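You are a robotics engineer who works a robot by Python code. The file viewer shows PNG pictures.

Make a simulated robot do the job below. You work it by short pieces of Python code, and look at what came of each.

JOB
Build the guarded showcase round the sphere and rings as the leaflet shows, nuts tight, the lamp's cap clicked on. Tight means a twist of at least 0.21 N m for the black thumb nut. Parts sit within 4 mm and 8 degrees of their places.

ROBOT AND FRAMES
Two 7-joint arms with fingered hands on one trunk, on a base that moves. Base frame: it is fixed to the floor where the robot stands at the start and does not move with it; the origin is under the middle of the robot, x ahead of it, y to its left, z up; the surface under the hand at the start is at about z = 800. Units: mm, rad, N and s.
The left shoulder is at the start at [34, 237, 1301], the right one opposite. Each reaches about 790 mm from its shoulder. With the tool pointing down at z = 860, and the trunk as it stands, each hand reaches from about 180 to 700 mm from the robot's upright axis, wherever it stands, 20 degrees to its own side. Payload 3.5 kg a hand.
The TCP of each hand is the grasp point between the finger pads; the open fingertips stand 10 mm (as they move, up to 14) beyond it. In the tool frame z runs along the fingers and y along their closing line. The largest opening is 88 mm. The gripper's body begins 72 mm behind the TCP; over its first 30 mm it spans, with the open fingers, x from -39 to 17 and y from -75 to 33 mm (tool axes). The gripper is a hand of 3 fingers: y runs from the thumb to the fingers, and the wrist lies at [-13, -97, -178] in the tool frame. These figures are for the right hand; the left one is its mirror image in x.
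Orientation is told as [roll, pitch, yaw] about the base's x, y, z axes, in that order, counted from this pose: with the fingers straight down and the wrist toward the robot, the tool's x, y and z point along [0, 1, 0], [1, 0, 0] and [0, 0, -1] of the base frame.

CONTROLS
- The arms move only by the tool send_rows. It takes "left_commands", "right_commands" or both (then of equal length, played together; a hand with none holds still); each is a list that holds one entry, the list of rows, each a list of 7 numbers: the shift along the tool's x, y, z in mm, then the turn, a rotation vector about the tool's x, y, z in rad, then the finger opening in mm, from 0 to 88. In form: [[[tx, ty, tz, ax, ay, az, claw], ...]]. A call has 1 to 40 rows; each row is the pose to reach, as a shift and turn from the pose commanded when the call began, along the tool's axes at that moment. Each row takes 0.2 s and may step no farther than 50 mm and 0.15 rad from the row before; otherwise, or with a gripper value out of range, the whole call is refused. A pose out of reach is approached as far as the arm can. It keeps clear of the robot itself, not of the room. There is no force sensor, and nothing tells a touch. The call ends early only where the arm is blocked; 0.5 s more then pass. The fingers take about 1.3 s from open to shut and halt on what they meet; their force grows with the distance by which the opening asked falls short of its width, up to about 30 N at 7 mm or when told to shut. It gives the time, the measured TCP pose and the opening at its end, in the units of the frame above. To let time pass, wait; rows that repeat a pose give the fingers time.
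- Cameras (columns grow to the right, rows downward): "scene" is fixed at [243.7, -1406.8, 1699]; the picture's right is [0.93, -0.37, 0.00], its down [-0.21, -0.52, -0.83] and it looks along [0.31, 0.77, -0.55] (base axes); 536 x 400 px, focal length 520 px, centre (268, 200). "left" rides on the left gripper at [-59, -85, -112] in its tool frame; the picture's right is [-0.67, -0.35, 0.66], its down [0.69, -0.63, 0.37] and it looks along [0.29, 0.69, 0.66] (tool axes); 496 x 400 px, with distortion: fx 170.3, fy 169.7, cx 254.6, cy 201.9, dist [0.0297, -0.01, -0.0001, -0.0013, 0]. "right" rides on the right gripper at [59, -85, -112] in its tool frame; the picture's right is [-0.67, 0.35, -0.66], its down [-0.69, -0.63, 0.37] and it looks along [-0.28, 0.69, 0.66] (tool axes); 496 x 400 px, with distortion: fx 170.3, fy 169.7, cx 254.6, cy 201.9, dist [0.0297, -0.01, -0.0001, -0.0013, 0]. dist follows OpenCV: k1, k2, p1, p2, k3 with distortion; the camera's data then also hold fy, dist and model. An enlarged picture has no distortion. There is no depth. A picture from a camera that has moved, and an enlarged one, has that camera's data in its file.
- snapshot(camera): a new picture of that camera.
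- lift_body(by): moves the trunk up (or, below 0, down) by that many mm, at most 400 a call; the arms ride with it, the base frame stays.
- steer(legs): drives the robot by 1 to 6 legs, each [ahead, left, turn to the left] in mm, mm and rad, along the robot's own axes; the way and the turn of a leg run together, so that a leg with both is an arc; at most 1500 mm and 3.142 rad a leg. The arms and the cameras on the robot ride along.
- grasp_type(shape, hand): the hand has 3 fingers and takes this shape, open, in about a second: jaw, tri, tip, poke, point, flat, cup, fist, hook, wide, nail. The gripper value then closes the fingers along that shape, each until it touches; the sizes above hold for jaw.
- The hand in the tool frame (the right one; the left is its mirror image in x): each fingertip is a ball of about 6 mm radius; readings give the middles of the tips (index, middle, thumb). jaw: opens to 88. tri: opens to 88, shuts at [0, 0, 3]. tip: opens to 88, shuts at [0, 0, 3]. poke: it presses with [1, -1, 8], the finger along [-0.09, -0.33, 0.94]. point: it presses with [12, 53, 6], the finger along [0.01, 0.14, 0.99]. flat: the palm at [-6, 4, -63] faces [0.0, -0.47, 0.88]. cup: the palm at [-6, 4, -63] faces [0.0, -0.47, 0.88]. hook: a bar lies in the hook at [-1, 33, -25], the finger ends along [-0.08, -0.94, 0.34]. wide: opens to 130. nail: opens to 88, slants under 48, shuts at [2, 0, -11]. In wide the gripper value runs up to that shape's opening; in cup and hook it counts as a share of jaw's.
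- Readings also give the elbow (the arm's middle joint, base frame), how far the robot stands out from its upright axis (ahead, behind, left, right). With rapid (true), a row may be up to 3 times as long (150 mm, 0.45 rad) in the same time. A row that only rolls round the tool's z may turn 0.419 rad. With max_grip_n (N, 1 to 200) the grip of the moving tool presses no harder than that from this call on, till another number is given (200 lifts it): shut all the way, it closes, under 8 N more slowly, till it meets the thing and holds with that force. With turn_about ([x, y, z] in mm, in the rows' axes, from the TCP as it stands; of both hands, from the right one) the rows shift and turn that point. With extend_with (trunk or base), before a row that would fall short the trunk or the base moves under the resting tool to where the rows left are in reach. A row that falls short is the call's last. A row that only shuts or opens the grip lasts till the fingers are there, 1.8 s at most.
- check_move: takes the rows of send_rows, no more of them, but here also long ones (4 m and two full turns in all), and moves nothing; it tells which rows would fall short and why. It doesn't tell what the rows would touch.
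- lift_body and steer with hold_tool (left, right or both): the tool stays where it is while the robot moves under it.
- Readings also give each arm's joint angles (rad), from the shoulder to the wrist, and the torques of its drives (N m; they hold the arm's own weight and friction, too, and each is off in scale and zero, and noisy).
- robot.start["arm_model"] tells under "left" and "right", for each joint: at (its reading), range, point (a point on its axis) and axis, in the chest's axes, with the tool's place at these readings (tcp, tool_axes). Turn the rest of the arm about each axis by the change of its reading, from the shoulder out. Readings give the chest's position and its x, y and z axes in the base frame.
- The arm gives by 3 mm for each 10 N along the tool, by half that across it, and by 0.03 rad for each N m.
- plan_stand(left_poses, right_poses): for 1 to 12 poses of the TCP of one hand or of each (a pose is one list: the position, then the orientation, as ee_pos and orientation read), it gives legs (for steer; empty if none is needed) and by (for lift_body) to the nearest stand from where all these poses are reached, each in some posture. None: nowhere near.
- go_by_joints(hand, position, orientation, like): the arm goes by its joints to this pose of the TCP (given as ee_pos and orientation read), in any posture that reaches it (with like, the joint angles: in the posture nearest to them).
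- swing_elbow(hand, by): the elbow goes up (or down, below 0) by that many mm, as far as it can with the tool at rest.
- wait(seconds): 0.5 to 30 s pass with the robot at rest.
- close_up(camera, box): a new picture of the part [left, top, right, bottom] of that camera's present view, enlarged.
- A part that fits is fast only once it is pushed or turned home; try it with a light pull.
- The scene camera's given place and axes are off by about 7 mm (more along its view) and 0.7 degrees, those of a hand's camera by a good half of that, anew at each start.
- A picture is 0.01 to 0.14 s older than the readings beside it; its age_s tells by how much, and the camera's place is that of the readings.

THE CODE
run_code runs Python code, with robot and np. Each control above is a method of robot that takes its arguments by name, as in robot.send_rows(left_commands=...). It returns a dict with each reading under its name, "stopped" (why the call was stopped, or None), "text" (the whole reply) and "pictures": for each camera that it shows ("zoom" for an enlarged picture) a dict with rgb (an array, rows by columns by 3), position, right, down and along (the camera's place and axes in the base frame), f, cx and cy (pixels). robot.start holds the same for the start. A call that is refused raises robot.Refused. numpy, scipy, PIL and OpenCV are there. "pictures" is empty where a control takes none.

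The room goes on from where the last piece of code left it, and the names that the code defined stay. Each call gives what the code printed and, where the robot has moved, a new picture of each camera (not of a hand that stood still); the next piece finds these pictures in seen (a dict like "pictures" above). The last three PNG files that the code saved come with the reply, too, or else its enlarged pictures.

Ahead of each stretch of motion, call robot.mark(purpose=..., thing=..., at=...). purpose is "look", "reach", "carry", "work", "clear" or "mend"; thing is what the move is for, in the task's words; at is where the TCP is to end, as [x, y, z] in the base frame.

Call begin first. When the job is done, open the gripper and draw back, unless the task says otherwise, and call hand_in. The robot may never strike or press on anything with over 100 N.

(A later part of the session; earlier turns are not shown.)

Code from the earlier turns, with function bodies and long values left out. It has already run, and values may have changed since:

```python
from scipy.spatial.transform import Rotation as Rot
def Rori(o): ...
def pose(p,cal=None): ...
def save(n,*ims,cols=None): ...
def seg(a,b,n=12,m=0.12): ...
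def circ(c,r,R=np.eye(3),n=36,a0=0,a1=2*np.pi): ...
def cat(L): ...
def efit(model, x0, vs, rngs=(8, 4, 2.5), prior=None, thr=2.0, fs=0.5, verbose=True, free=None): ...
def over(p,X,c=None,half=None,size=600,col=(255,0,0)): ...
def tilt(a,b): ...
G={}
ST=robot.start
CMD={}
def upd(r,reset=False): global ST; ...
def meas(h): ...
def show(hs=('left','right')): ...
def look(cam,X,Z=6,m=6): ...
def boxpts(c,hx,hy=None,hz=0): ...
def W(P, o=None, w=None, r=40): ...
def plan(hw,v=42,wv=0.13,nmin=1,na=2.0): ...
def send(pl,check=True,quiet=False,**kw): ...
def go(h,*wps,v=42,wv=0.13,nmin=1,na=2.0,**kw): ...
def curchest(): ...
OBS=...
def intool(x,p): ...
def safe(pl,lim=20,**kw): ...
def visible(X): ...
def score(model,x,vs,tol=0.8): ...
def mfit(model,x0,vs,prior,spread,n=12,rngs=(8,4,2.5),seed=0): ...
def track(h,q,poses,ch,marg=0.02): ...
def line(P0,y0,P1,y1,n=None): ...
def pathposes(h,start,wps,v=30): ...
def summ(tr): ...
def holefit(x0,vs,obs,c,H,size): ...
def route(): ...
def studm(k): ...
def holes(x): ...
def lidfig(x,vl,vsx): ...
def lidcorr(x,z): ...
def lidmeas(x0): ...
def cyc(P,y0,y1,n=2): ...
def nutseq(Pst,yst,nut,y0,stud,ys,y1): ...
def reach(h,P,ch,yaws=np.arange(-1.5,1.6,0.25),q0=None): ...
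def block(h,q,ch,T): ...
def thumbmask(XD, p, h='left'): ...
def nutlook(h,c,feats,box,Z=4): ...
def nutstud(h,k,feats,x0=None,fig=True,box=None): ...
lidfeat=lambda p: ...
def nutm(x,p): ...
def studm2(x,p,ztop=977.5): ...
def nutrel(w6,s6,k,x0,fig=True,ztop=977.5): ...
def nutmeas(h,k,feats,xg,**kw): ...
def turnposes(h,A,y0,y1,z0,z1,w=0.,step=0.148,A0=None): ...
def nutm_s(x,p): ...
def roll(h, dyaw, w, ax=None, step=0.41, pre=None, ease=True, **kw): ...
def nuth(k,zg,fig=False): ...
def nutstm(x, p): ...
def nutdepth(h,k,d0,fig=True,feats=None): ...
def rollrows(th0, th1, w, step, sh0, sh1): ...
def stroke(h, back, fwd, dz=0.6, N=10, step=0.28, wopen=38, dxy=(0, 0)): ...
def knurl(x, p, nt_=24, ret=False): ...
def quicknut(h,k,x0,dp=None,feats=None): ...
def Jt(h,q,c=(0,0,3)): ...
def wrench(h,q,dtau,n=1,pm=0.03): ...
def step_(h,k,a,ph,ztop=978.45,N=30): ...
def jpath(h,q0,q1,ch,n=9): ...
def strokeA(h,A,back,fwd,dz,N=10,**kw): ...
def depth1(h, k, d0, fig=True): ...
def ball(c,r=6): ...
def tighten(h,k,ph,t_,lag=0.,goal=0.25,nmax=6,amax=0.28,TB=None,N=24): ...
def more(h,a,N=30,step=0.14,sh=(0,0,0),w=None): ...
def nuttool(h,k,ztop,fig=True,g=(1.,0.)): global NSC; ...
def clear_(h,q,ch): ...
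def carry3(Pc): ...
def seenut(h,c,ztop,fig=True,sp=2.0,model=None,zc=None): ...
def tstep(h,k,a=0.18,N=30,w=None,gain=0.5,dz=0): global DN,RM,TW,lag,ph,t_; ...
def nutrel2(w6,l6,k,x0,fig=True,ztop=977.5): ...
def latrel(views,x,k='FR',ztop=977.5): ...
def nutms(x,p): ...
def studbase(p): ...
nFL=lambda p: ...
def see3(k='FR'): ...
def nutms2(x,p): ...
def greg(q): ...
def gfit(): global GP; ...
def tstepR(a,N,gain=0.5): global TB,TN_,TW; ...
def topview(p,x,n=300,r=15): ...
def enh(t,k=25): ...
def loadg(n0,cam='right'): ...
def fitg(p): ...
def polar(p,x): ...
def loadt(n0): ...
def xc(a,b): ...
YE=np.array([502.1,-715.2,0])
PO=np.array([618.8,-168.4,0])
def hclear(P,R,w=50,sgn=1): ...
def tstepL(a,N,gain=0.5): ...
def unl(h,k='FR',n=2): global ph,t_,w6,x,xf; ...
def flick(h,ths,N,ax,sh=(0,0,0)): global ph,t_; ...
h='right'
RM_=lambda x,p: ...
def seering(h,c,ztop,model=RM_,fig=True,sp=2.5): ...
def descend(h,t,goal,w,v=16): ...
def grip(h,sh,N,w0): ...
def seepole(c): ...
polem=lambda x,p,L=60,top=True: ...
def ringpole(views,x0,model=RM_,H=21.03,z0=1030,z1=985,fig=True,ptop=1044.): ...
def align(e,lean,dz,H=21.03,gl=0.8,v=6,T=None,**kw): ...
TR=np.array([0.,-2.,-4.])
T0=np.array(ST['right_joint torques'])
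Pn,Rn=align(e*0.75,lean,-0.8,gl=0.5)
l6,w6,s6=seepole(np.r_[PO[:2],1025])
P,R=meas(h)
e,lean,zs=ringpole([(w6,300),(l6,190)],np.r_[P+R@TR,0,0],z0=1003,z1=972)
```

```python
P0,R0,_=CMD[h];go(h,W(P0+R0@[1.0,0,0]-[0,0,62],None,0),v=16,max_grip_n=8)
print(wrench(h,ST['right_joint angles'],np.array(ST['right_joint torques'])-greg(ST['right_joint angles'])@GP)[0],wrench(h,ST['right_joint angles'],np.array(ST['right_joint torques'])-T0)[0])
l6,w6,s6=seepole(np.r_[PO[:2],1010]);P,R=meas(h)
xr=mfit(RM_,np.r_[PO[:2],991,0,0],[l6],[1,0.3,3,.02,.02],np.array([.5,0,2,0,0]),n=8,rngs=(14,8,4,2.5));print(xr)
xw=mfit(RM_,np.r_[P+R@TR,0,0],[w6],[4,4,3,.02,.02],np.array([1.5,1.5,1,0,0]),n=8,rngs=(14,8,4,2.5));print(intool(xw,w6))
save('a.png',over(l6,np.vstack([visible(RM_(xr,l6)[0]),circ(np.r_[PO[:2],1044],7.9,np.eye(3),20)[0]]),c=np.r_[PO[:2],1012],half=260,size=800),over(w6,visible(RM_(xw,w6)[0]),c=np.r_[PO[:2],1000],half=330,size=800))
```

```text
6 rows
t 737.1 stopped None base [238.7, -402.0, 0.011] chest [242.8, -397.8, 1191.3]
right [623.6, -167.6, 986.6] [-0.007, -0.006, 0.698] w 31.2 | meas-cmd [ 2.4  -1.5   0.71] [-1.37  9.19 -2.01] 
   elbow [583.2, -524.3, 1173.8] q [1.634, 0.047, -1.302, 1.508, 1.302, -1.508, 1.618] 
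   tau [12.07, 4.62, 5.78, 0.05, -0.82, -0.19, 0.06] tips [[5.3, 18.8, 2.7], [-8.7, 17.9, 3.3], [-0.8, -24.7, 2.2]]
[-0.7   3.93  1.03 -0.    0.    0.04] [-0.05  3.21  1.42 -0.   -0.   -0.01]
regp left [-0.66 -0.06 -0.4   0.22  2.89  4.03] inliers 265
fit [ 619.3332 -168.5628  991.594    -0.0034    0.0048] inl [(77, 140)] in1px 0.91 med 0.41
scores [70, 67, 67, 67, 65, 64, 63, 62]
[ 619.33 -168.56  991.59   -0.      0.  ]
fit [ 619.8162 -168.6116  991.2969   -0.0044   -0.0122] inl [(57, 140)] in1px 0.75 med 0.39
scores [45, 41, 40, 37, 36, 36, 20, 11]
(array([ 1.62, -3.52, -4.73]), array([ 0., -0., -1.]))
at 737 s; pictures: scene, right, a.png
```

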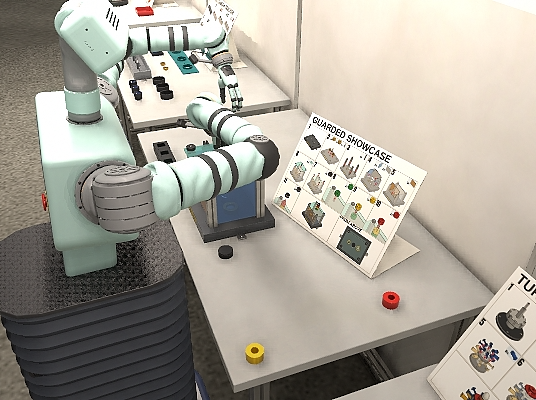

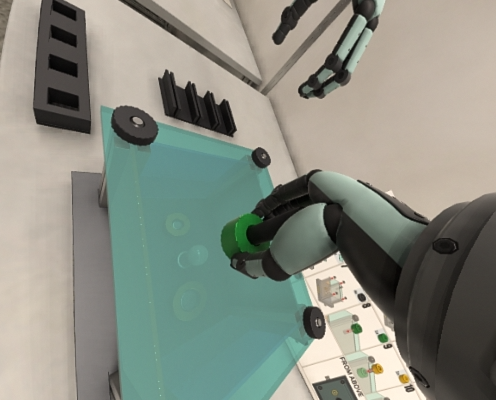

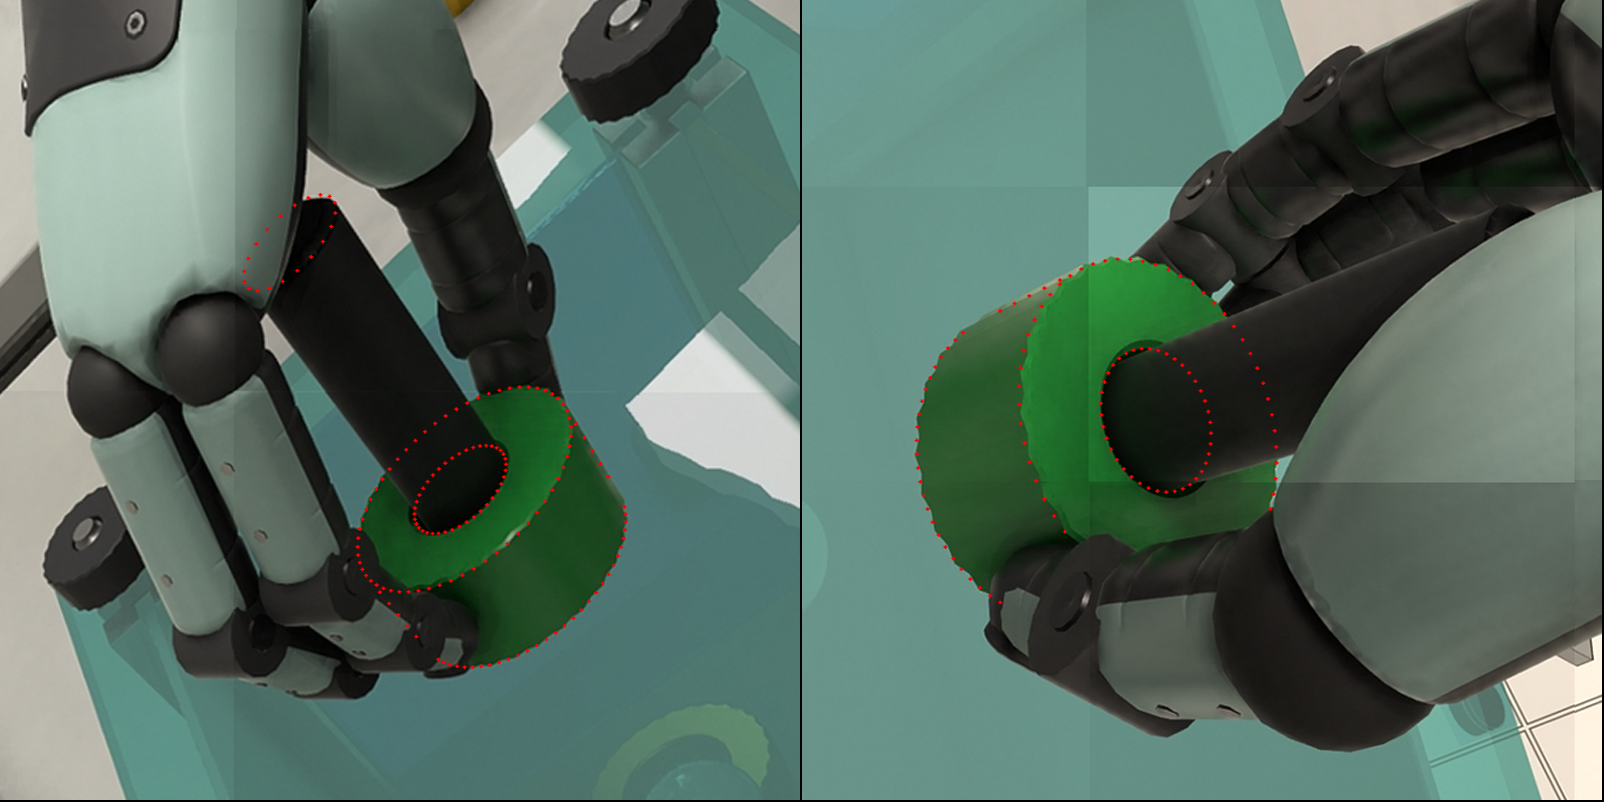

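```python
P0,R0,_=CMD[h];Pn=P0+R0@[0,-1.0,0]-[0,0,4.2]
send({h:[((P0+Pn)/2,R0,0.),(Pn,R0,0.)]},max_grip_n=8)
print(wrench(h,ST['right_joint angles'],np.array(ST['right_joint torques'])-greg(ST['right_joint angles'])@GP)[0])
robot.mark(purpose='clear',thing='green ring',at=[620,-168,1075])
r=robot.send_rows(right_commands=[[[0,0,0,0,0,0,54.]]]);upd(r);CMD[h][2]=54.;show((h,))
l6,w6,s6=seepole(np.r_[PO[:2],1010]);P,R=meas(h)
xr=mfit(RM_,np.r_[PO[:2],987,0,0],[l6],[1,0.3,3,.02,.02],np.array([.5,0,2,0,0]),n=8,rngs=(14,8,4,2.5));print(xr)
xw=mfit(RM_,np.r_[P+R@TR,0,0],[w6],[4,4,3,.02,.02],np.array([1.5,1.5,1,0,0]),n=8,rngs=(14,8,4,2.5));print(intool(xw,w6))
save('a.png',over(l6,np.vstack([visible(RM_(xr,l6)[0]),circ(np.r_[PO[:2],1044],7.9,np.eye(3),20)[0]]),c=np.r_[PO[:2],1008],half=260,size=800),over(w6,visible(RM_(xw,w6)[0]),c=np.r_[PO[:2],996],half=330,size=800))
```

```text
2 rows
t 737.9 stopped None base [238.7, -402.0, 0.011] chest [242.8, -397.8, 1190.5]
right [622.8, -167.7, 981.9] [-0.007, -0.008, 0.698] w 31.2 | meas-cmd [ 2.37 -0.96  0.22] [-0.08  7.66 -2.  ] 
   elbow [583.9, -529.6, 1174.5] q [1.627, 0.047, -1.309, 1.517, 1.29, -1.506, 1.627] 
   tau [12.53, 3.16, 5.88, 1.01, -0.12, -0.1, 0.03] tips [[4.7, 20.3, 2.6], [-8.7, 17.9, 3.3], [-0.8, -24.7, 2.2]]
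[-0.46 -0.95 -0.58 -0.   -0.    0.05]
t 739.2 stopped None base [238.7, -402.0, 0.011] chest [242.6, -397.9, 1190.5]
right [621.6, -167.1, 982.4] [-0.007, -0.008, 0.698] w 52.7 | meas-cmd [ 1.17 -0.36  0.72] [-0.08  7.66 -2.  ] 
   elbow [583.9, -529.6, 1174.5] q [1.627, 0.047, -1.309, 1.517, 1.29, -1.508, 1.628] 
   tau [12.34, 3.2, 6.22, 0.82, -0.31, -0.07, 0.01] tips [[4.8, 31.6, 3.4], [-9.1, 31.3, 3.0], [0.2, -33.1, 1.6]]
regp left [-0.4  -0.12 -0.53  0.19  3.23  3.59] inliers 287
fit [ 618.5099 -168.3651  987.5982   -0.0052   -0.0003] inl [(92, 140)] in1px 0.85 med 0.41
scores [81, 78, 77, 77, 76, 76, 76, 76]
[ 618.51 -168.37  987.6    -0.01   -0.  ]
fit [ 618.653  -168.3461  987.3287   -0.0032   -0.0139] inl [(69, 140)] in1px 0.70 med 0.57
scores [46, 46, 46, 44, 43, 40, 26, 19]
(array([ 0.9 , -3.02, -4.96]), array([ 0., -0., -1.]))
at 739 s; pictures: scene, right, a.png
```

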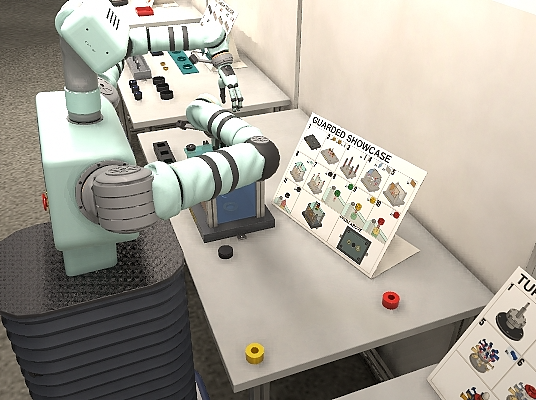

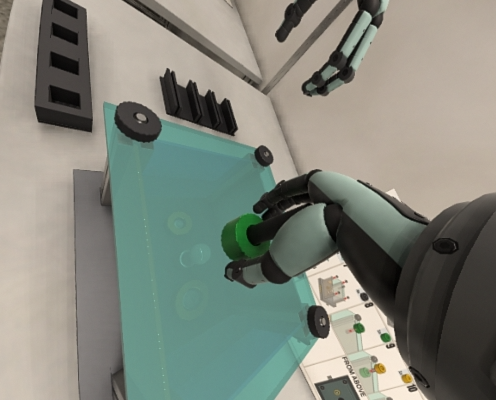

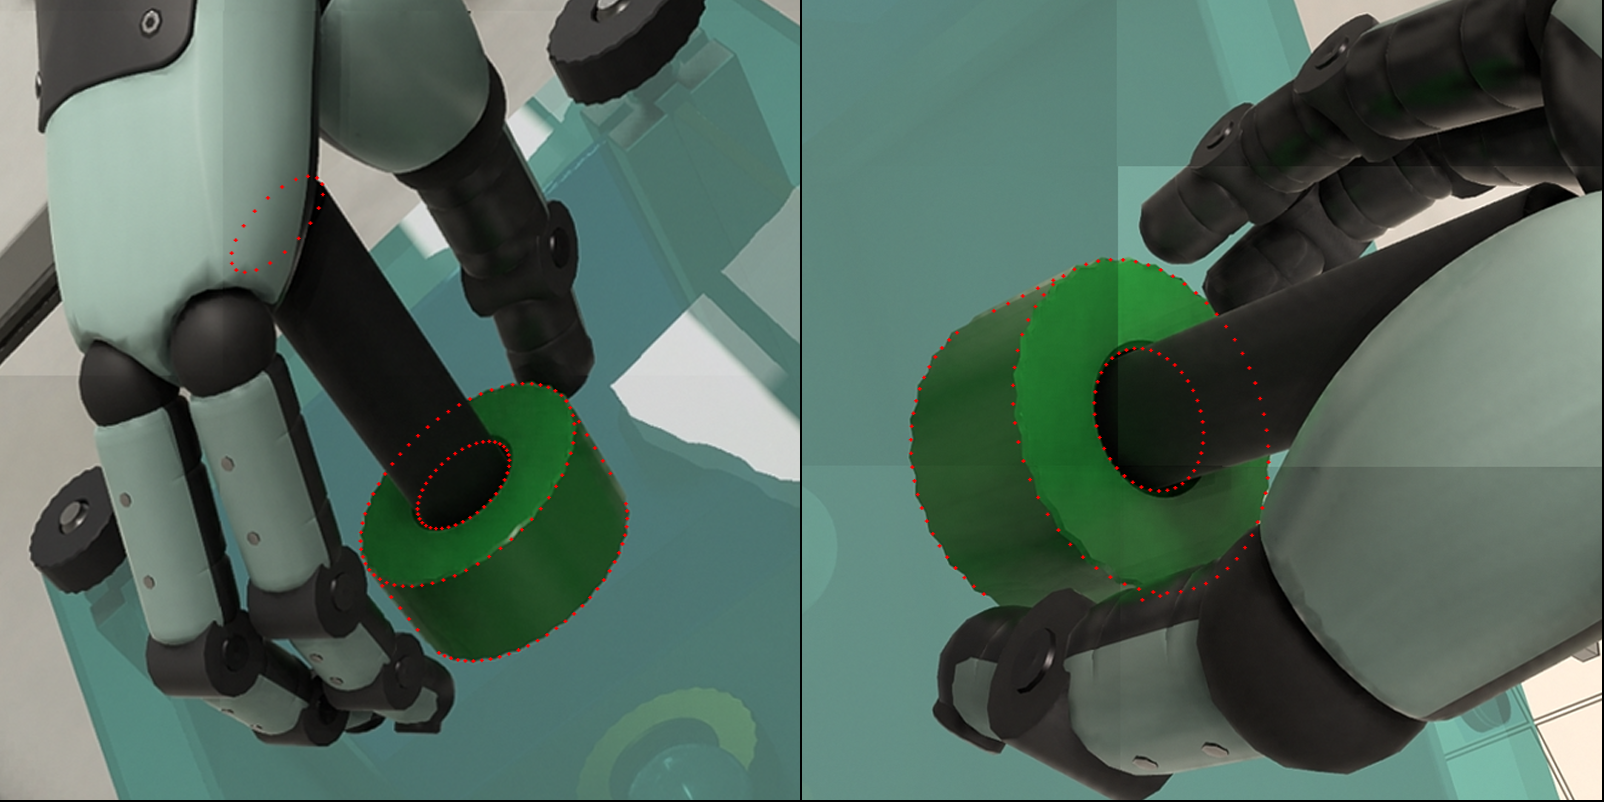

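```python
OBS['gring']=([618.8,-168.4,976.5],[20,20,11],np.eye(3));ch=curchest();q0=np.array(ST['right_joint angles']);P0=CMD[h][0].copy();Z=np.array([0,0,1.])
for yy in(0.7,1.0,1.3):
  for mid in([640,-560,950],[600,-600,930]):
    wps=[W(P0+Z*88,None,54,r=22),W([630,-330,1060],0.7,56,r=100),W(mid,yy,56,r=100),W(YE+[10,8,872],yy,56,r=25),W(YE+Z*846,yy,56)]
    pl=plan({h:wps},v=42);ps=[(a,b) for a,b,_ in pl[h]];tr=track(h,q0,ps+line(YE+Z*846,yy,YE+Z*814,yy),ch);print(yy,mid,len(ps),summ(tr),tr[-1][0],tr[-1][6].round(),[int(hclear(a,b,56)) for a,b in ps])
    p2=pathposes(h,(YE+Z*814,Rori([0,0,yy])),[W(YE+[5,4,868],yy,r=30),W(mid,yy,r=100),W([630,-330,1075],0.7,r=80),W(PO+[0,-45,1086],0.7,r=25),W(PO+Z*1068,0.7)]);t2=track(h,tr[-1][0],p2,ch);print('      back',summ(t2),t2[-1][0],t2[-1][6].round())
```

```text
0.7 [640, -560, 950] 19 ok 1 lim 0.04 obs 34 col 191 chest 131 jump 0.32 [ 0.13  1.7  -1.01  2.31  0.17 -0.29  1.08] [ 313. -938. 1203.] [-6, -6, 14, 20, 50, 68, 63, 74, 99, 130, 165, 152, 135, 118, 92, 66, 51, 28, 15]
      back ok 1 lim 0.04 obs 78 col 189 chest 131 jump 0.22 [ 1.77  0.1  -1.17  1.53  1.51 -1.62  1.61] [ 586. -525. 1221.]
0.7 [600, -600, 930] 19 ok 1 lim 0.03 obs 34 col 188 chest 122 jump 0.32 [ 0.16  1.7  -1.04  2.31  0.14 -0.29  1.12] [ 315. -938. 1204.] [-6, -6, 14, 20, 47, 68, 65, 75, 97, 126, 160, 155, 138, 120, 91, 67, 51, 28, 15]
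      back ok 1 lim 0.03 obs 78 col 188 chest 122 jump 0.23 [ 1.77  0.1  -1.17  1.53  1.51 -1.62  1.61] [ 586. -525. 1221.]
1.0 [640, -560, 950] 19 ok 1 lim 0.14 obs 34 col 209 chest 142 jump 0.27 [ 0.3   1.7  -1.13  2.23  1.47 -0.16 -0.47] [ 325. -937. 1207.] [-6, -6, 14, 20, 50, 68, 64, 74, 98, 128, 162, 152, 135, 118, 92, 66, 51, 28, 15]
      back ok 1 lim 0.13 obs 79 col 211 chest 140 jump 0.22 [ 1.77  0.1  -1.17  1.53  1.51 -1.62  1.61] [ 586. -525. 1221.]
1.0 [600, -600, 930] 19 ok 1 lim 0.11 obs 34 col 209 chest 133 jump 0.28 [ 0.35  1.71 -1.19  2.23  1.45 -0.15 -0.45] [ 328. -936. 1210.] [-6, -6, 14, 20, 47, 68, 65, 75, 95, 124, 157, 155, 138, 120, 92, 67, 51, 28, 15]
      back ok 1 lim 0.11 obs 79 col 209 chest 134 jump 0.22 [ 1.77  0.1  -1.17  1.53  1.51 -1.62  1.61] [ 586. -525. 1221.]
1.3 [640, -560, 950] 19 ok 1 lim 0.24 obs 34 col 209 chest 142 jump 0.29 [ 0.15  1.63 -0.87  2.14  2.08 -0.49 -1.12] [ 319. -938. 1187.] [-6, -6, 14, 20, 50, 68, 64, 74, 97, 126, 161, 152, 135, 118, 90, 66, 51, 28, 15]
      back ok 1 lim 0.24 obs 79 col 228 chest 140 jump 0.21 [ 1.79  0.11 -1.2   1.53  1.52 -1.59  1.61] [ 586. -525. 1228.]
1.3 [600, -600, 930] 19 ok 1 lim 0.18 obs 34 col 209 chest 142 jump 0.29 [ 0.23  1.65 -0.96  2.14  2.11 -0.46 -1.15] [ 324. -937. 1192.] [-6, -6, 14, 20, 47, 68, 66, 75, 94, 122, 156, 155, 138, 120, 90, 66, 51, 28, 15]
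      back ok 1 lim 0.17 obs 79 col 228 chest 140 jump 0.22 [ 1.79  0.11 -1.2   1.53  1.52 -1.59  1.61] [ 586. -525. 1228.]
at 739 s; pictures: none, as the robot has not moved
```

```python
robot.mark(purpose='reach',thing='yellow ring',at=[502,-715,814])
yy=1.3;pl=plan({h:[W(P0+Z*90,None,54,r=18),W([630,-330,1060],0.8,56,r=100),W([640,-560,950],yy-0.1,56,r=100),W(YE+[10,8,872],yy,56,r=25),W(YE+Z*846,yy,56)]},v=42)
print([p[0].round().tolist() for p in pl[h][:6]])
pole_=OBS.pop('pole');safe(pl);OBS['pole']=pole_
print(G['yellow'],G['red'],G['cap']);x,xf,w6=seering(h,YE,821.3)
```

```text
[[620.0, -167.0, 998.0], [620.0, -167.0, 1036.0], [621.0, -179.0, 1070.0], [624.0, -221.0, 1068.0], [626.0, -262.0, 1065.0], [628.0, -303.0, 1058.0]]
right end elbow [ 317.43 -936.37 1218.37] q [ 0.15  1.73 -0.82  2.21  2.17 -0.49 -1.14] bad [] column 209 
   near: {}
19 rows
t 743.9 stopped None base [238.7, -402.0, 0.011] chest [240.5, -400.0, 1192.3]
right [502.2, -714.4, 846.3] [0.002, -0.002, 1.297] w 54.3 | meas-cmd [0.1 0.8 0.3] [ 2.46  1.39 -3.  ] 
   elbow [317.6, -939.2, 1220.1] q [0.148, 1.735, -0.82, 2.218, 2.155, -0.489, -1.112] 
   tau [4.38, 9.91, 3.86, 1.36, 0.09, 0.0, 0.02] tips [[4.2, 33.6, 2.9], [-8.2, 33.4, 3.4], [0.2, -33.1, 1.6]]
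[ 502.06 -715.16  821.2    19.64    8.42   20.98] [ 860.24 -688.53  821.12   19.58    8.44   20.95] [ 551.02 -368.79  816.47   19.89    0.     15.98]
fit [ 503.3894 -714.9659  821.48      0.        0.    ] inl [(71, 140)] in1px 0.89 med 0.16
scores [70, 69, 69, 69, 68, 68, 67, 67, 66, 64, 64, 13, 11, 5]
in tool [-1.35 -0.27 24.82] free depth [-1.44 -0.15 25.02]
at 744 s; pictures: scene, right, a.png
```

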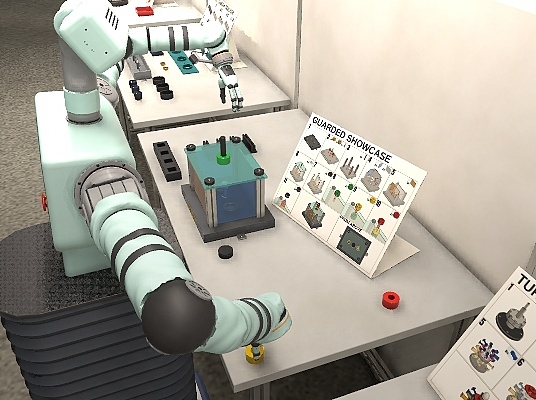

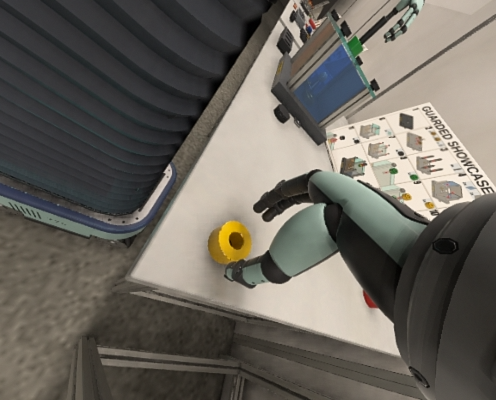

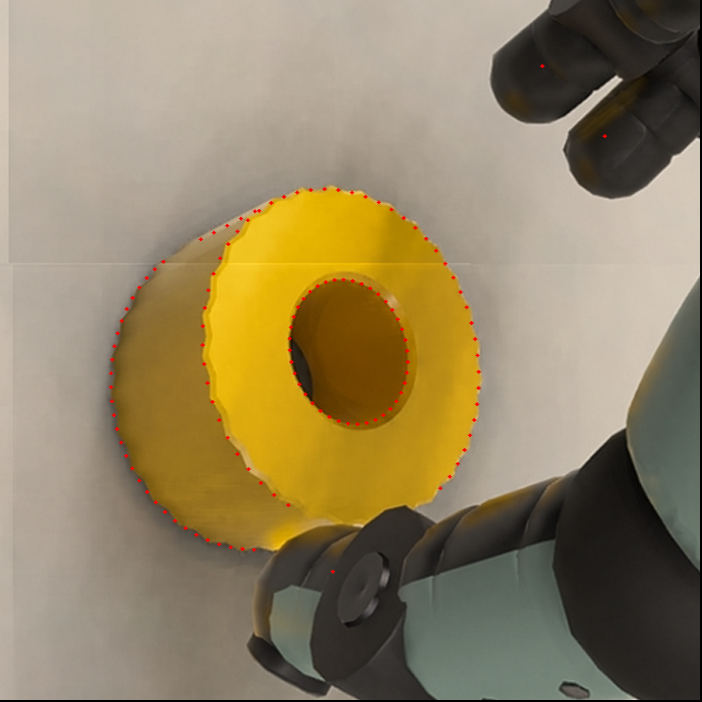

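```python
t=(intool(x,w6)[0]+intool(xf,w6)[0])/2;descend(h,t,[-1.3,-0.8,-6.3],50)
x,xf,w6=seering(h,x,821.3);t=(intool(x,w6)[0]+intool(xf,w6)[0])/2;d=t-[-1.3,-1.0,-6.3];print(d)
if np.abs(d).max()<4:
    grip(h,0.7*d*(np.abs(d)>1.0) if np.abs(d[:2]).max()>1.2 else [0,0,0],8,47)
    x,xf,w6=seering(h,x,821.3);TR=(intool(x,w6)[0]+intool(xf,w6)[0])/2
    xt=efit(RM_,xf,[w6],prior=[4,4,4,.05,.05],rngs=(3,2),verbose=False);print(intool(xt,w6))
```

```text
4 rows
t 745.0 stopped None base [238.7, -402.0, 0.011] chest [240.5, -400.1, 1192.3]
right [501.7, -715.8, 815.5] [0.002, -0.002, 1.297] w 49.8 | meas-cmd [-0.65 -1.14  0.72] [ 2.46  1.39 -3.  ] 
   elbow [316.6, -942.9, 1189.2] q [0.148, 1.632, -0.859, 2.145, 2.065, -0.496, -1.096] 
   tau [4.43, 10.85, 3.9, 1.95, 0.07, 0.12, 0.03] tips [[5.8, 31.2, 3.1], [-9.0, 30.6, 3.9], [0.2, -31.8, 2.5]]
fit [ 502.5702 -714.157   821.7321    0.        0.    ] inl [(74, 140)] in1px 0.78 med 0.36
scores [64, 64, 64, 63, 62, 61, 59, 59, 57, 57, 52, 27, 20, 8]
in tool [-0.38  1.83 -6.23] free depth [-0.6   2.22 -5.74]
[0.81 3.03 0.31]
t 746.3 stopped None base [238.7, -402.0, 0.011] chest [240.5, -399.9, 1192.3]
right [503.5, -713.3, 814.8] [0.001, -0.002, 1.297] w 36.0 | meas-cmd [ 0.59 -0.68  0.02] [ 2.2   0.43 -3.  ] 
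   elbow [316.1, -942.2, 1185.9] q [0.157, 1.628, -0.866, 2.15, 2.044, -0.494, -1.073] 
   tau [3.93, 10.7, 3.91, 1.7, 0.12, 0.02, 0.0] tips [[5.1, 23.4, 3.1], [-8.6, 21.1, 3.3], [-0.1, -26.7, 3.5]]
fit [ 503.2889 -716.9427  821.3121    0.        0.    ] inl [(67, 140)] in1px 0.82 med 0.49
scores [51, 44, 23, 21, 13, 13, 11, 10, 9, 9, 8, 7, 6, 6]
in tool [-0.78 -3.55 -6.52] free depth [-1.19 -2.91 -5.7 ]
(array([-1.24, -2.83, -5.61]), array([-0., -0., -1.]))
at 746 s; pictures: scene, right, a.png
```

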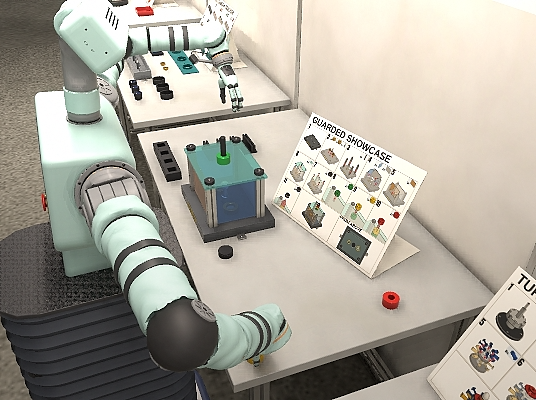

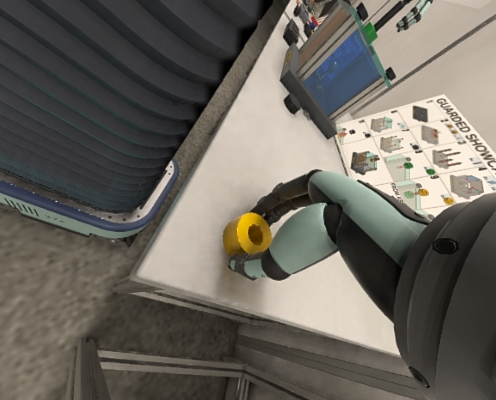

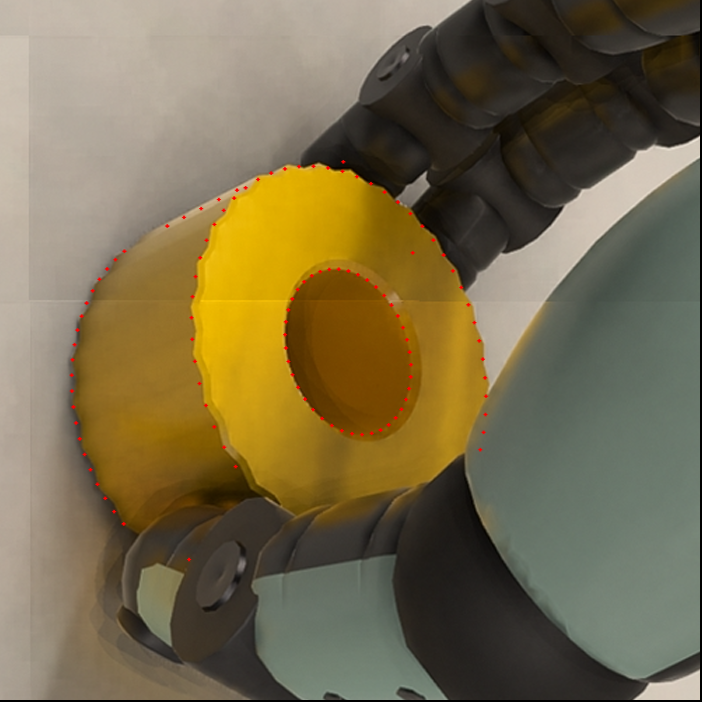

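```python
robot.mark(purpose='carry',thing='yellow ring',at=[620,-167,1002])
OBS.pop('yellow',None);P0=CMD[h][0].copy();yp=0.7;R1=Rori([0,0,yp]);PF=np.array([620.3,-168.3,1072.])-R1@TR
pl=plan({h:[W(P0+[5,4,54],None,0,r=30),W([640,-560,950],1.2,r=100),W([630,-330,1075],0.8,r=80),W(PF+[0,-45,18],yp,r=25),W(PF,yp)]},v=40)
print([int(hclear(a-[0,0,6],b,40)) for a,b,_ in pl[h]]);safe(pl,lim=15,max_grip_n=8)
l6,w6,s6=seepole(np.r_[PO[:2],1040]);P,R=meas(h);e,lean,zs=ringpole([(w6,300),(l6,190)],np.r_[P+R@TR,0,0],z0=1025,z1=998);print(intool(zs[0],w6))
```

```text
[13, 47, 68, 82, 97, 112, 129, 147, 165, 142, 113, 91, 79, 76, 78, 44, 22, 11, 5]
right end elbow [ 582.58 -523.16 1225.1 ] q [ 1.78  0.09 -1.2   1.49  1.5  -1.58  1.59] bad [] column 225 
   near: {}
19 rows
t 751.3 stopped None base [238.7, -402.0, 0.011] chest [243.3, -398.4, 1189.6]
right [622.7, -165.9, 1064.8] [0.003, 0.005, 0.7] w 33.0 | meas-cmd [ 0.56 -0.43 -1.09] [-0.93  5.76 -0.01] 
   elbow [584.8, -525.0, 1226.0] q [1.792, 0.098, -1.192, 1.511, 1.52, -1.595, 1.606] 
   tau [12.21, 4.51, 5.97, 0.06, -0.39, 0.0, 0.01] tips [[5.4, 23.6, 2.5], [-8.6, 21.1, 3.3], [0.1, -24.1, 2.1]]
regp left [-0.74 -1.12  0.89 -0.79  2.25  3.85] inliers 278
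right n [-0.07  1.  ] pole [-1.14  0.    7.92] 45 | ring [ 622.   -167.7  1071.36] [-6.  1.] 65 | off 1.47 lean 4
left n [ 1.   -0.01] pole [-0.01  0.    7.92] 47 | ring [ 621.58 -164.8  1072.74] [-12.  15.] 77 | off 2.42 lean 14
mouth offset [2.44 1.65] lean (axis xy, mrad) [13.56  4.75]
(array([-0.9 , -1.72, -6.55]), array([ 0.01, -0.  , -1.  ]))
at 751 s; pictures: scene, right, a.png
```

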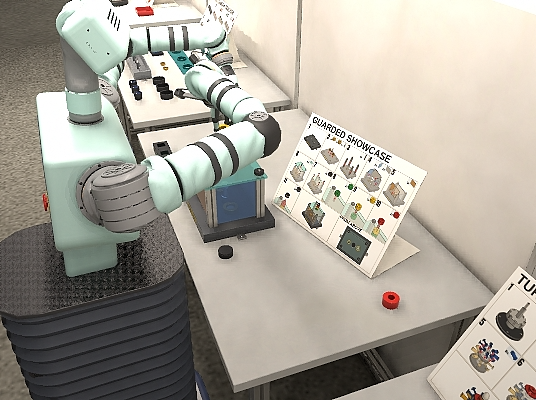

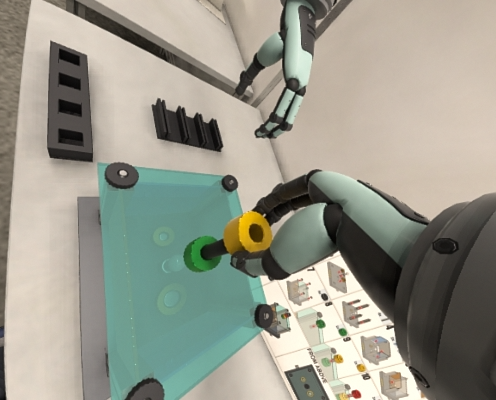

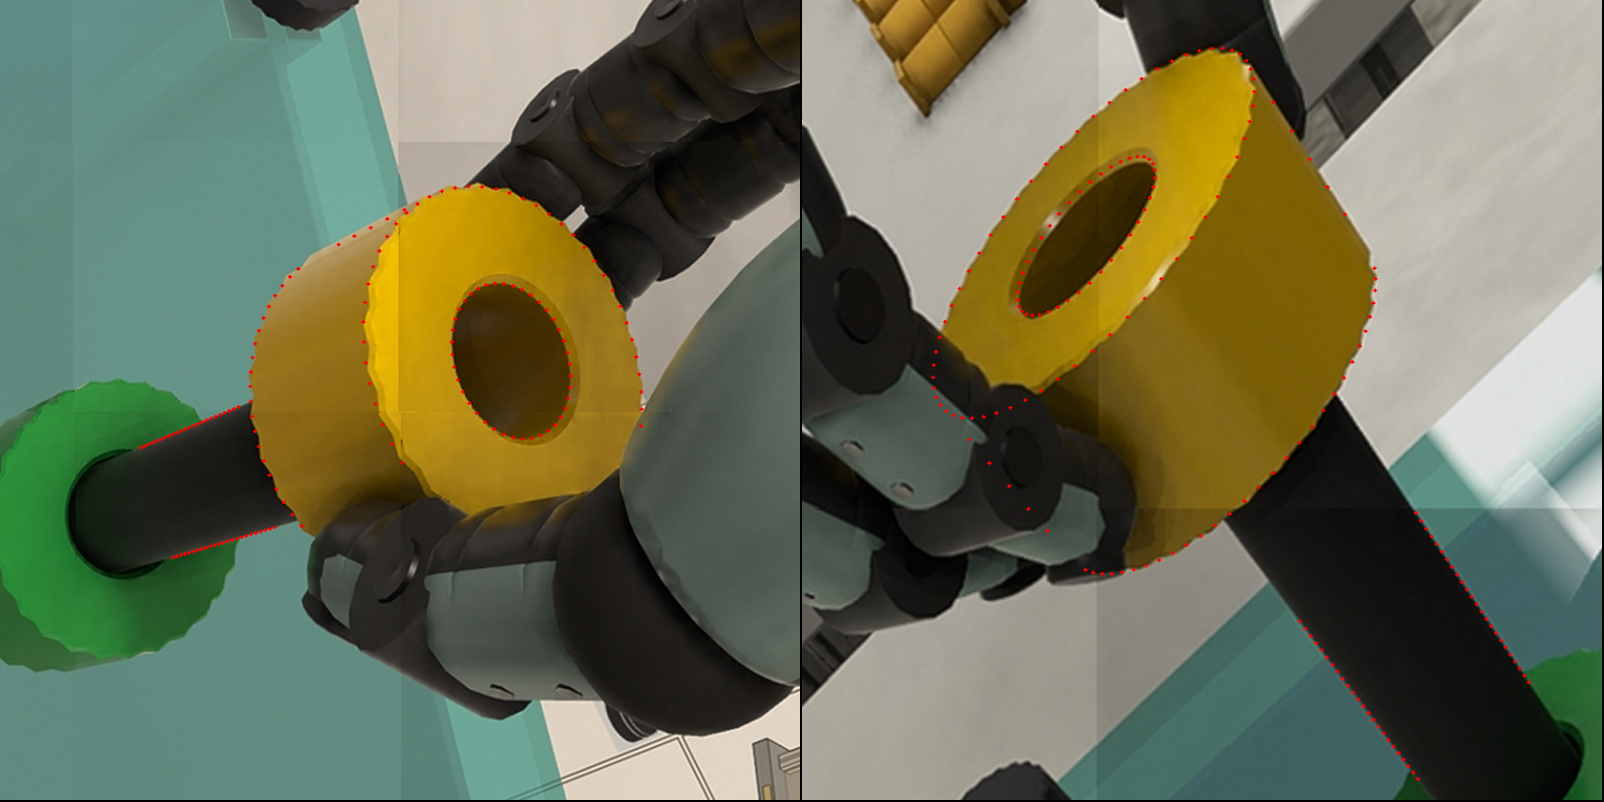

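```python
TR=np.array([-0.9,-1.8,-6.4]);Pn,Rn=align(e*0.9,lean,-5.5,gl=0.7);go(h,W(Pn,Rn,0),v=6,nmin=2,max_grip_n=8)
l6,w6,s6=seepole(np.r_[PO[:2],1035]);P,R=meas(h);e,lean,zs=ringpole([(w6,300),(l6,190)],np.r_[P+R@TR,0,0],z0=1019,z1=998);print(intool(zs[0],w6))
```

```text
3 rows
t 752.0 stopped None base [238.7, -402.0, 0.011] chest [243.0, -398.4, 1189.7]
right [621.8, -168.7, 1060.0] [0.0, -0.005, 0.699] w 33.0 | meas-cmd [ 2.  -1.7 -0.4] [-0.1   5.67 -0.99] 
   elbow [585.7, -527.8, 1222.7] q [1.782, 0.101, -1.204, 1.534, 1.496, -1.59, 1.623] 
   tau [12.61, 5.07, 6.24, 0.0, -0.29, -0.06, 0.01] tips [[5.4, 23.6, 2.5], [-8.6, 21.1, 3.3], [0.1, -24.1, 2.1]]
regp left [-0.83 -1.11  0.84 -0.83  2.15  4.24] inliers 287
right n [-0.09  1.  ] pole [-1.22  0.01  7.96] 44 | ring [ 619.79 -169.15 1066.58] [ -4. -10.] 68 | off 0.27 lean -0
left n [ 1.   -0.01] pole [-0.02  0.    7.92] 46 | ring [ 619.91 -165.7  1067.36] [-7.  8.] 74 | off 0.94 lean 8
mouth offset [0.94 0.35] lean (axis xy, mrad) [7.75 0.59]
(array([ 0.95, -1.8 , -6.59]), array([ 0.01,  0.  , -1.  ]))
at 752 s; pictures: scene, right, a.png
```

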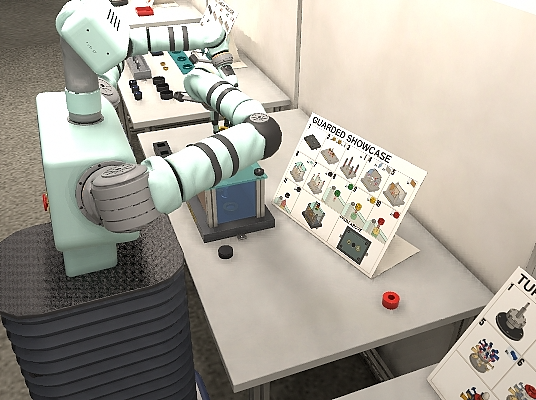

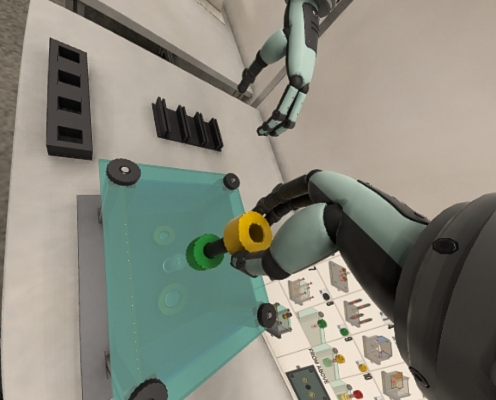

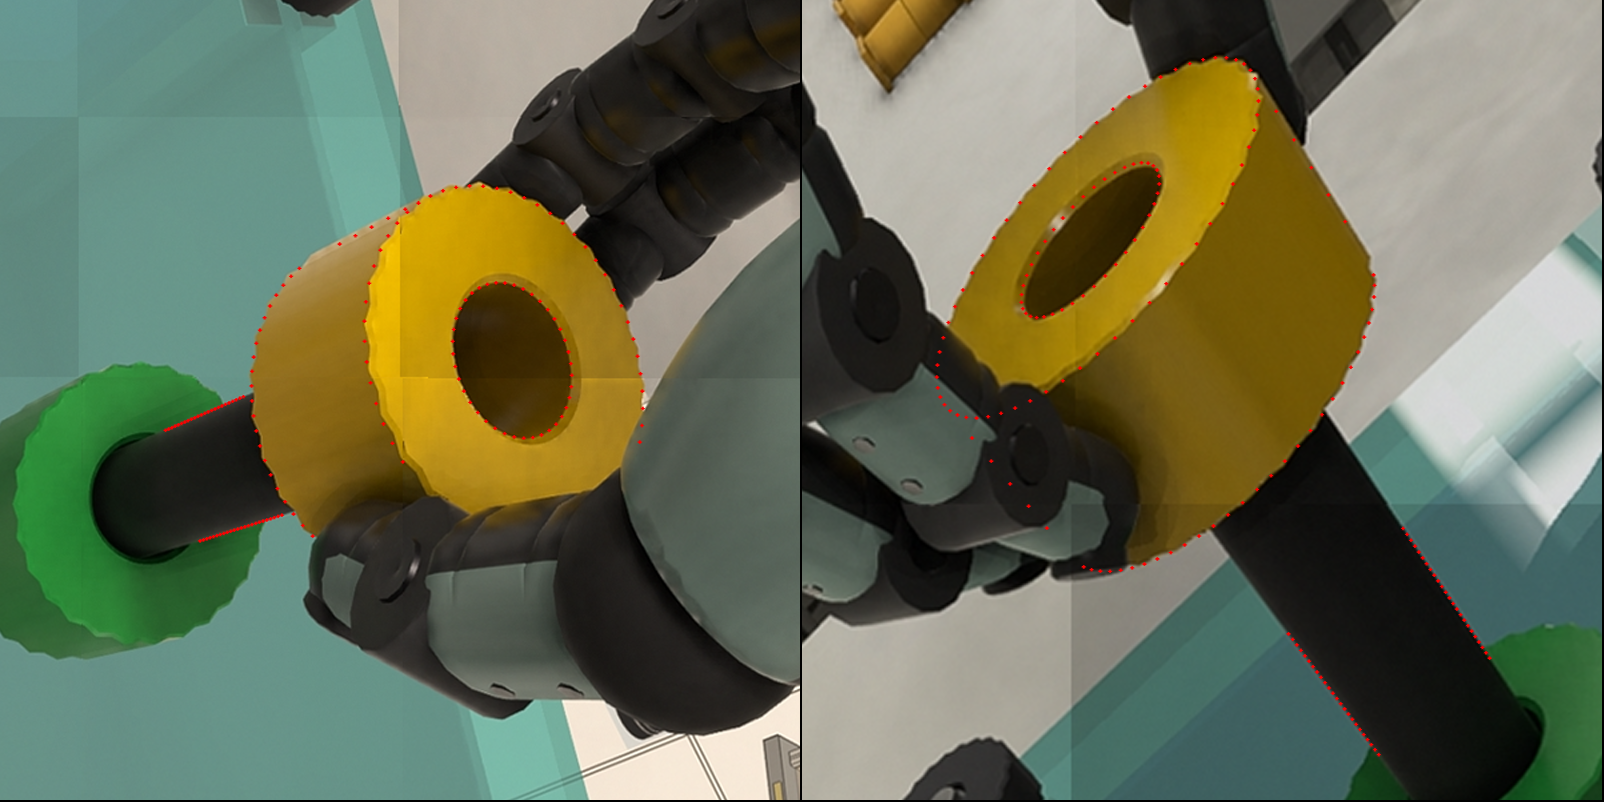

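```python
def ringtool(model=RM_,T=None):
    P,R=meas(h);T=TR if T is None else T;w6=look(h,boxpts(P+R@(T+[0,0,8]),34,34,22),Z=6);w6['dp']=np.zeros(6)
    xw=mfit(model,np.r_[P+R@T,0,0],[w6],[4,4,3,.03,.03],np.array([1.5,1.5,1.5,0,0]),n=8,rngs=(14,8,4,2.5));t,a=intool(xw,w6);print('in tool',t,a);return t,a,xw,w6
def insert(e,lean,drop):
    T0=np.array(ST['right_joint torques']);Pn,Rn=align(e*0.75,lean,-0.8,gl=0.5)
    send({h:[(Pn,Rn,0.),(Pn-[0,0,3],Rn,0.),(Pn-[0,0,7.5],Rn,0.),(Pn-[0,0,13],Rn,0.)]},max_grip_n=8)
    F=wrench(h,ST['right_joint angles'],np.array(ST['right_joint torques'])-T0)[0];print(F);t,a,xw,w6=ringtool()
    if F[2]<3.5 and t[2]>TR[2]-3 and np.abs(a[:2]).max()<0.06:
        P0,R0,_=CMD[h];go(h,W(P0-[0,0,drop-13.8],None,0),v=15,max_grip_n=8)
        print(wrench(h,ST['right_joint angles'],np.array(ST['right_joint torques'])-greg(ST['right_joint angles'])@GP)[0]);return True
    save('a.png',over(w6,visible(RM_(xw,w6)[0]),c=xw[:3],half=330,size=800));return False
def seat(ztop,model=RM_):
    l6,w6,s6=seepole(np.r_[PO[:2],ztop+10]);P,R=meas(h)
    xr=mfit(model,np.r_[PO[:2],ztop,0,0],[l6],[1,0.3,3,.02,.02],np.array([.5,0,2,0,0]),n=8,rngs=(14,8,4,2.5));print('top (left camera)',xr)
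    xw=mfit(model,np.r_[P+R@TR,0,0],[w6],[4,4,3,.02,.02],np.array([1.5,1.5,1,0,0]),n=8,rngs=(14,8,4,2.5));print(intool(xw,w6))
    save('a.png',over(l6,visible(model(xr,l6)[0]),c=np.r_[PO[:2],ztop],half=260,size=800),over(w6,visible(model(xw,w6)[0]),c=np.r_[PO[:2],ztop],half=330,size=800));return xr
if insert(e,lean,58.2): xr=seat(1008.5)
```

```text
4 rows
t 753.2 stopped None base [238.7, -402.0, 0.011] chest [243.1, -397.8, 1189.8]
right [619.1, -167.3, 1047.7] [0.0, -0.004, 0.699] w 33.3 | meas-cmd [ 0.06 -0.03  1.1 ] [-1.04 10.31 -0.99] 
   elbow [588.0, -527.7, 1215.0] q [1.759, 0.093, -1.223, 1.532, 1.464, -1.574, 1.623] 
   tau [12.37, 4.34, 6.14, -0.48, -0.64, -0.1, 0.01] tips [[4.8, 22.7, 2.3], [-8.6, 21.1, 3.3], [-0.3, -24.4, 2.4]]
[ 0.34  2.8   1.17 -0.   -0.   -0.04]
fit [ 619.5989 -169.1792 1054.1818    0.0073    0.0014] inl [(74, 140)] in1px 0.81 med 0.36
scores [61, 59, 58, 58, 55, 25, 18, 4]
in tool [-1.76 -0.8  -6.49] [-0.01  0.   -1.  ]
5 rows
t 754.6 stopped None base [238.7, -402.0, 0.011] chest [243.5, -397.3, 1189.8]
right [620.1, -169.4, 1003.3] [0.0, -0.005, 0.699] w 34.0 | meas-cmd [ 1.06 -2.13  1.1 ] [-0.4   9.54 -0.99] 
   elbow [584.9, -529.6, 1187.3] q [1.679, 0.072, -1.288, 1.536, 1.356, -1.518, 1.632] 
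   tau [12.25, 3.82, 6.16, -0.05, -0.43, -0.19, -0.02] tips [[4.3, 21.8, 3.4], [-8.6, 21.1, 3.3], [-0.3, -24.4, 2.4]]
[-0.75  1.3   0.12  0.   -0.   -0.02]
regp left [-0.74 -1.23  0.96 -0.58  1.85  3.41] inliers 279
fit [ 619.1965 -168.1741 1010.3322    0.0009    0.0016] inl [(86, 140)] in1px 0.93 med 0.40
scores [77, 76, 73, 71, 71, 70, 70, 66]
top (left camera) [ 619.2  -168.17 1010.33    0.      0.  ]
fit [ 619.9569 -168.9219 1009.7715    0.0202   -0.0166] inl [(58, 140)] in1px 0.66 med 0.55
scores [38, 38, 37, 37, 36, 35, 30, 29]
(array([ 0.46,  0.23, -6.47]), array([-0.  , -0.02, -1.  ]))
at 755 s; pictures: scene, right, a.png
```

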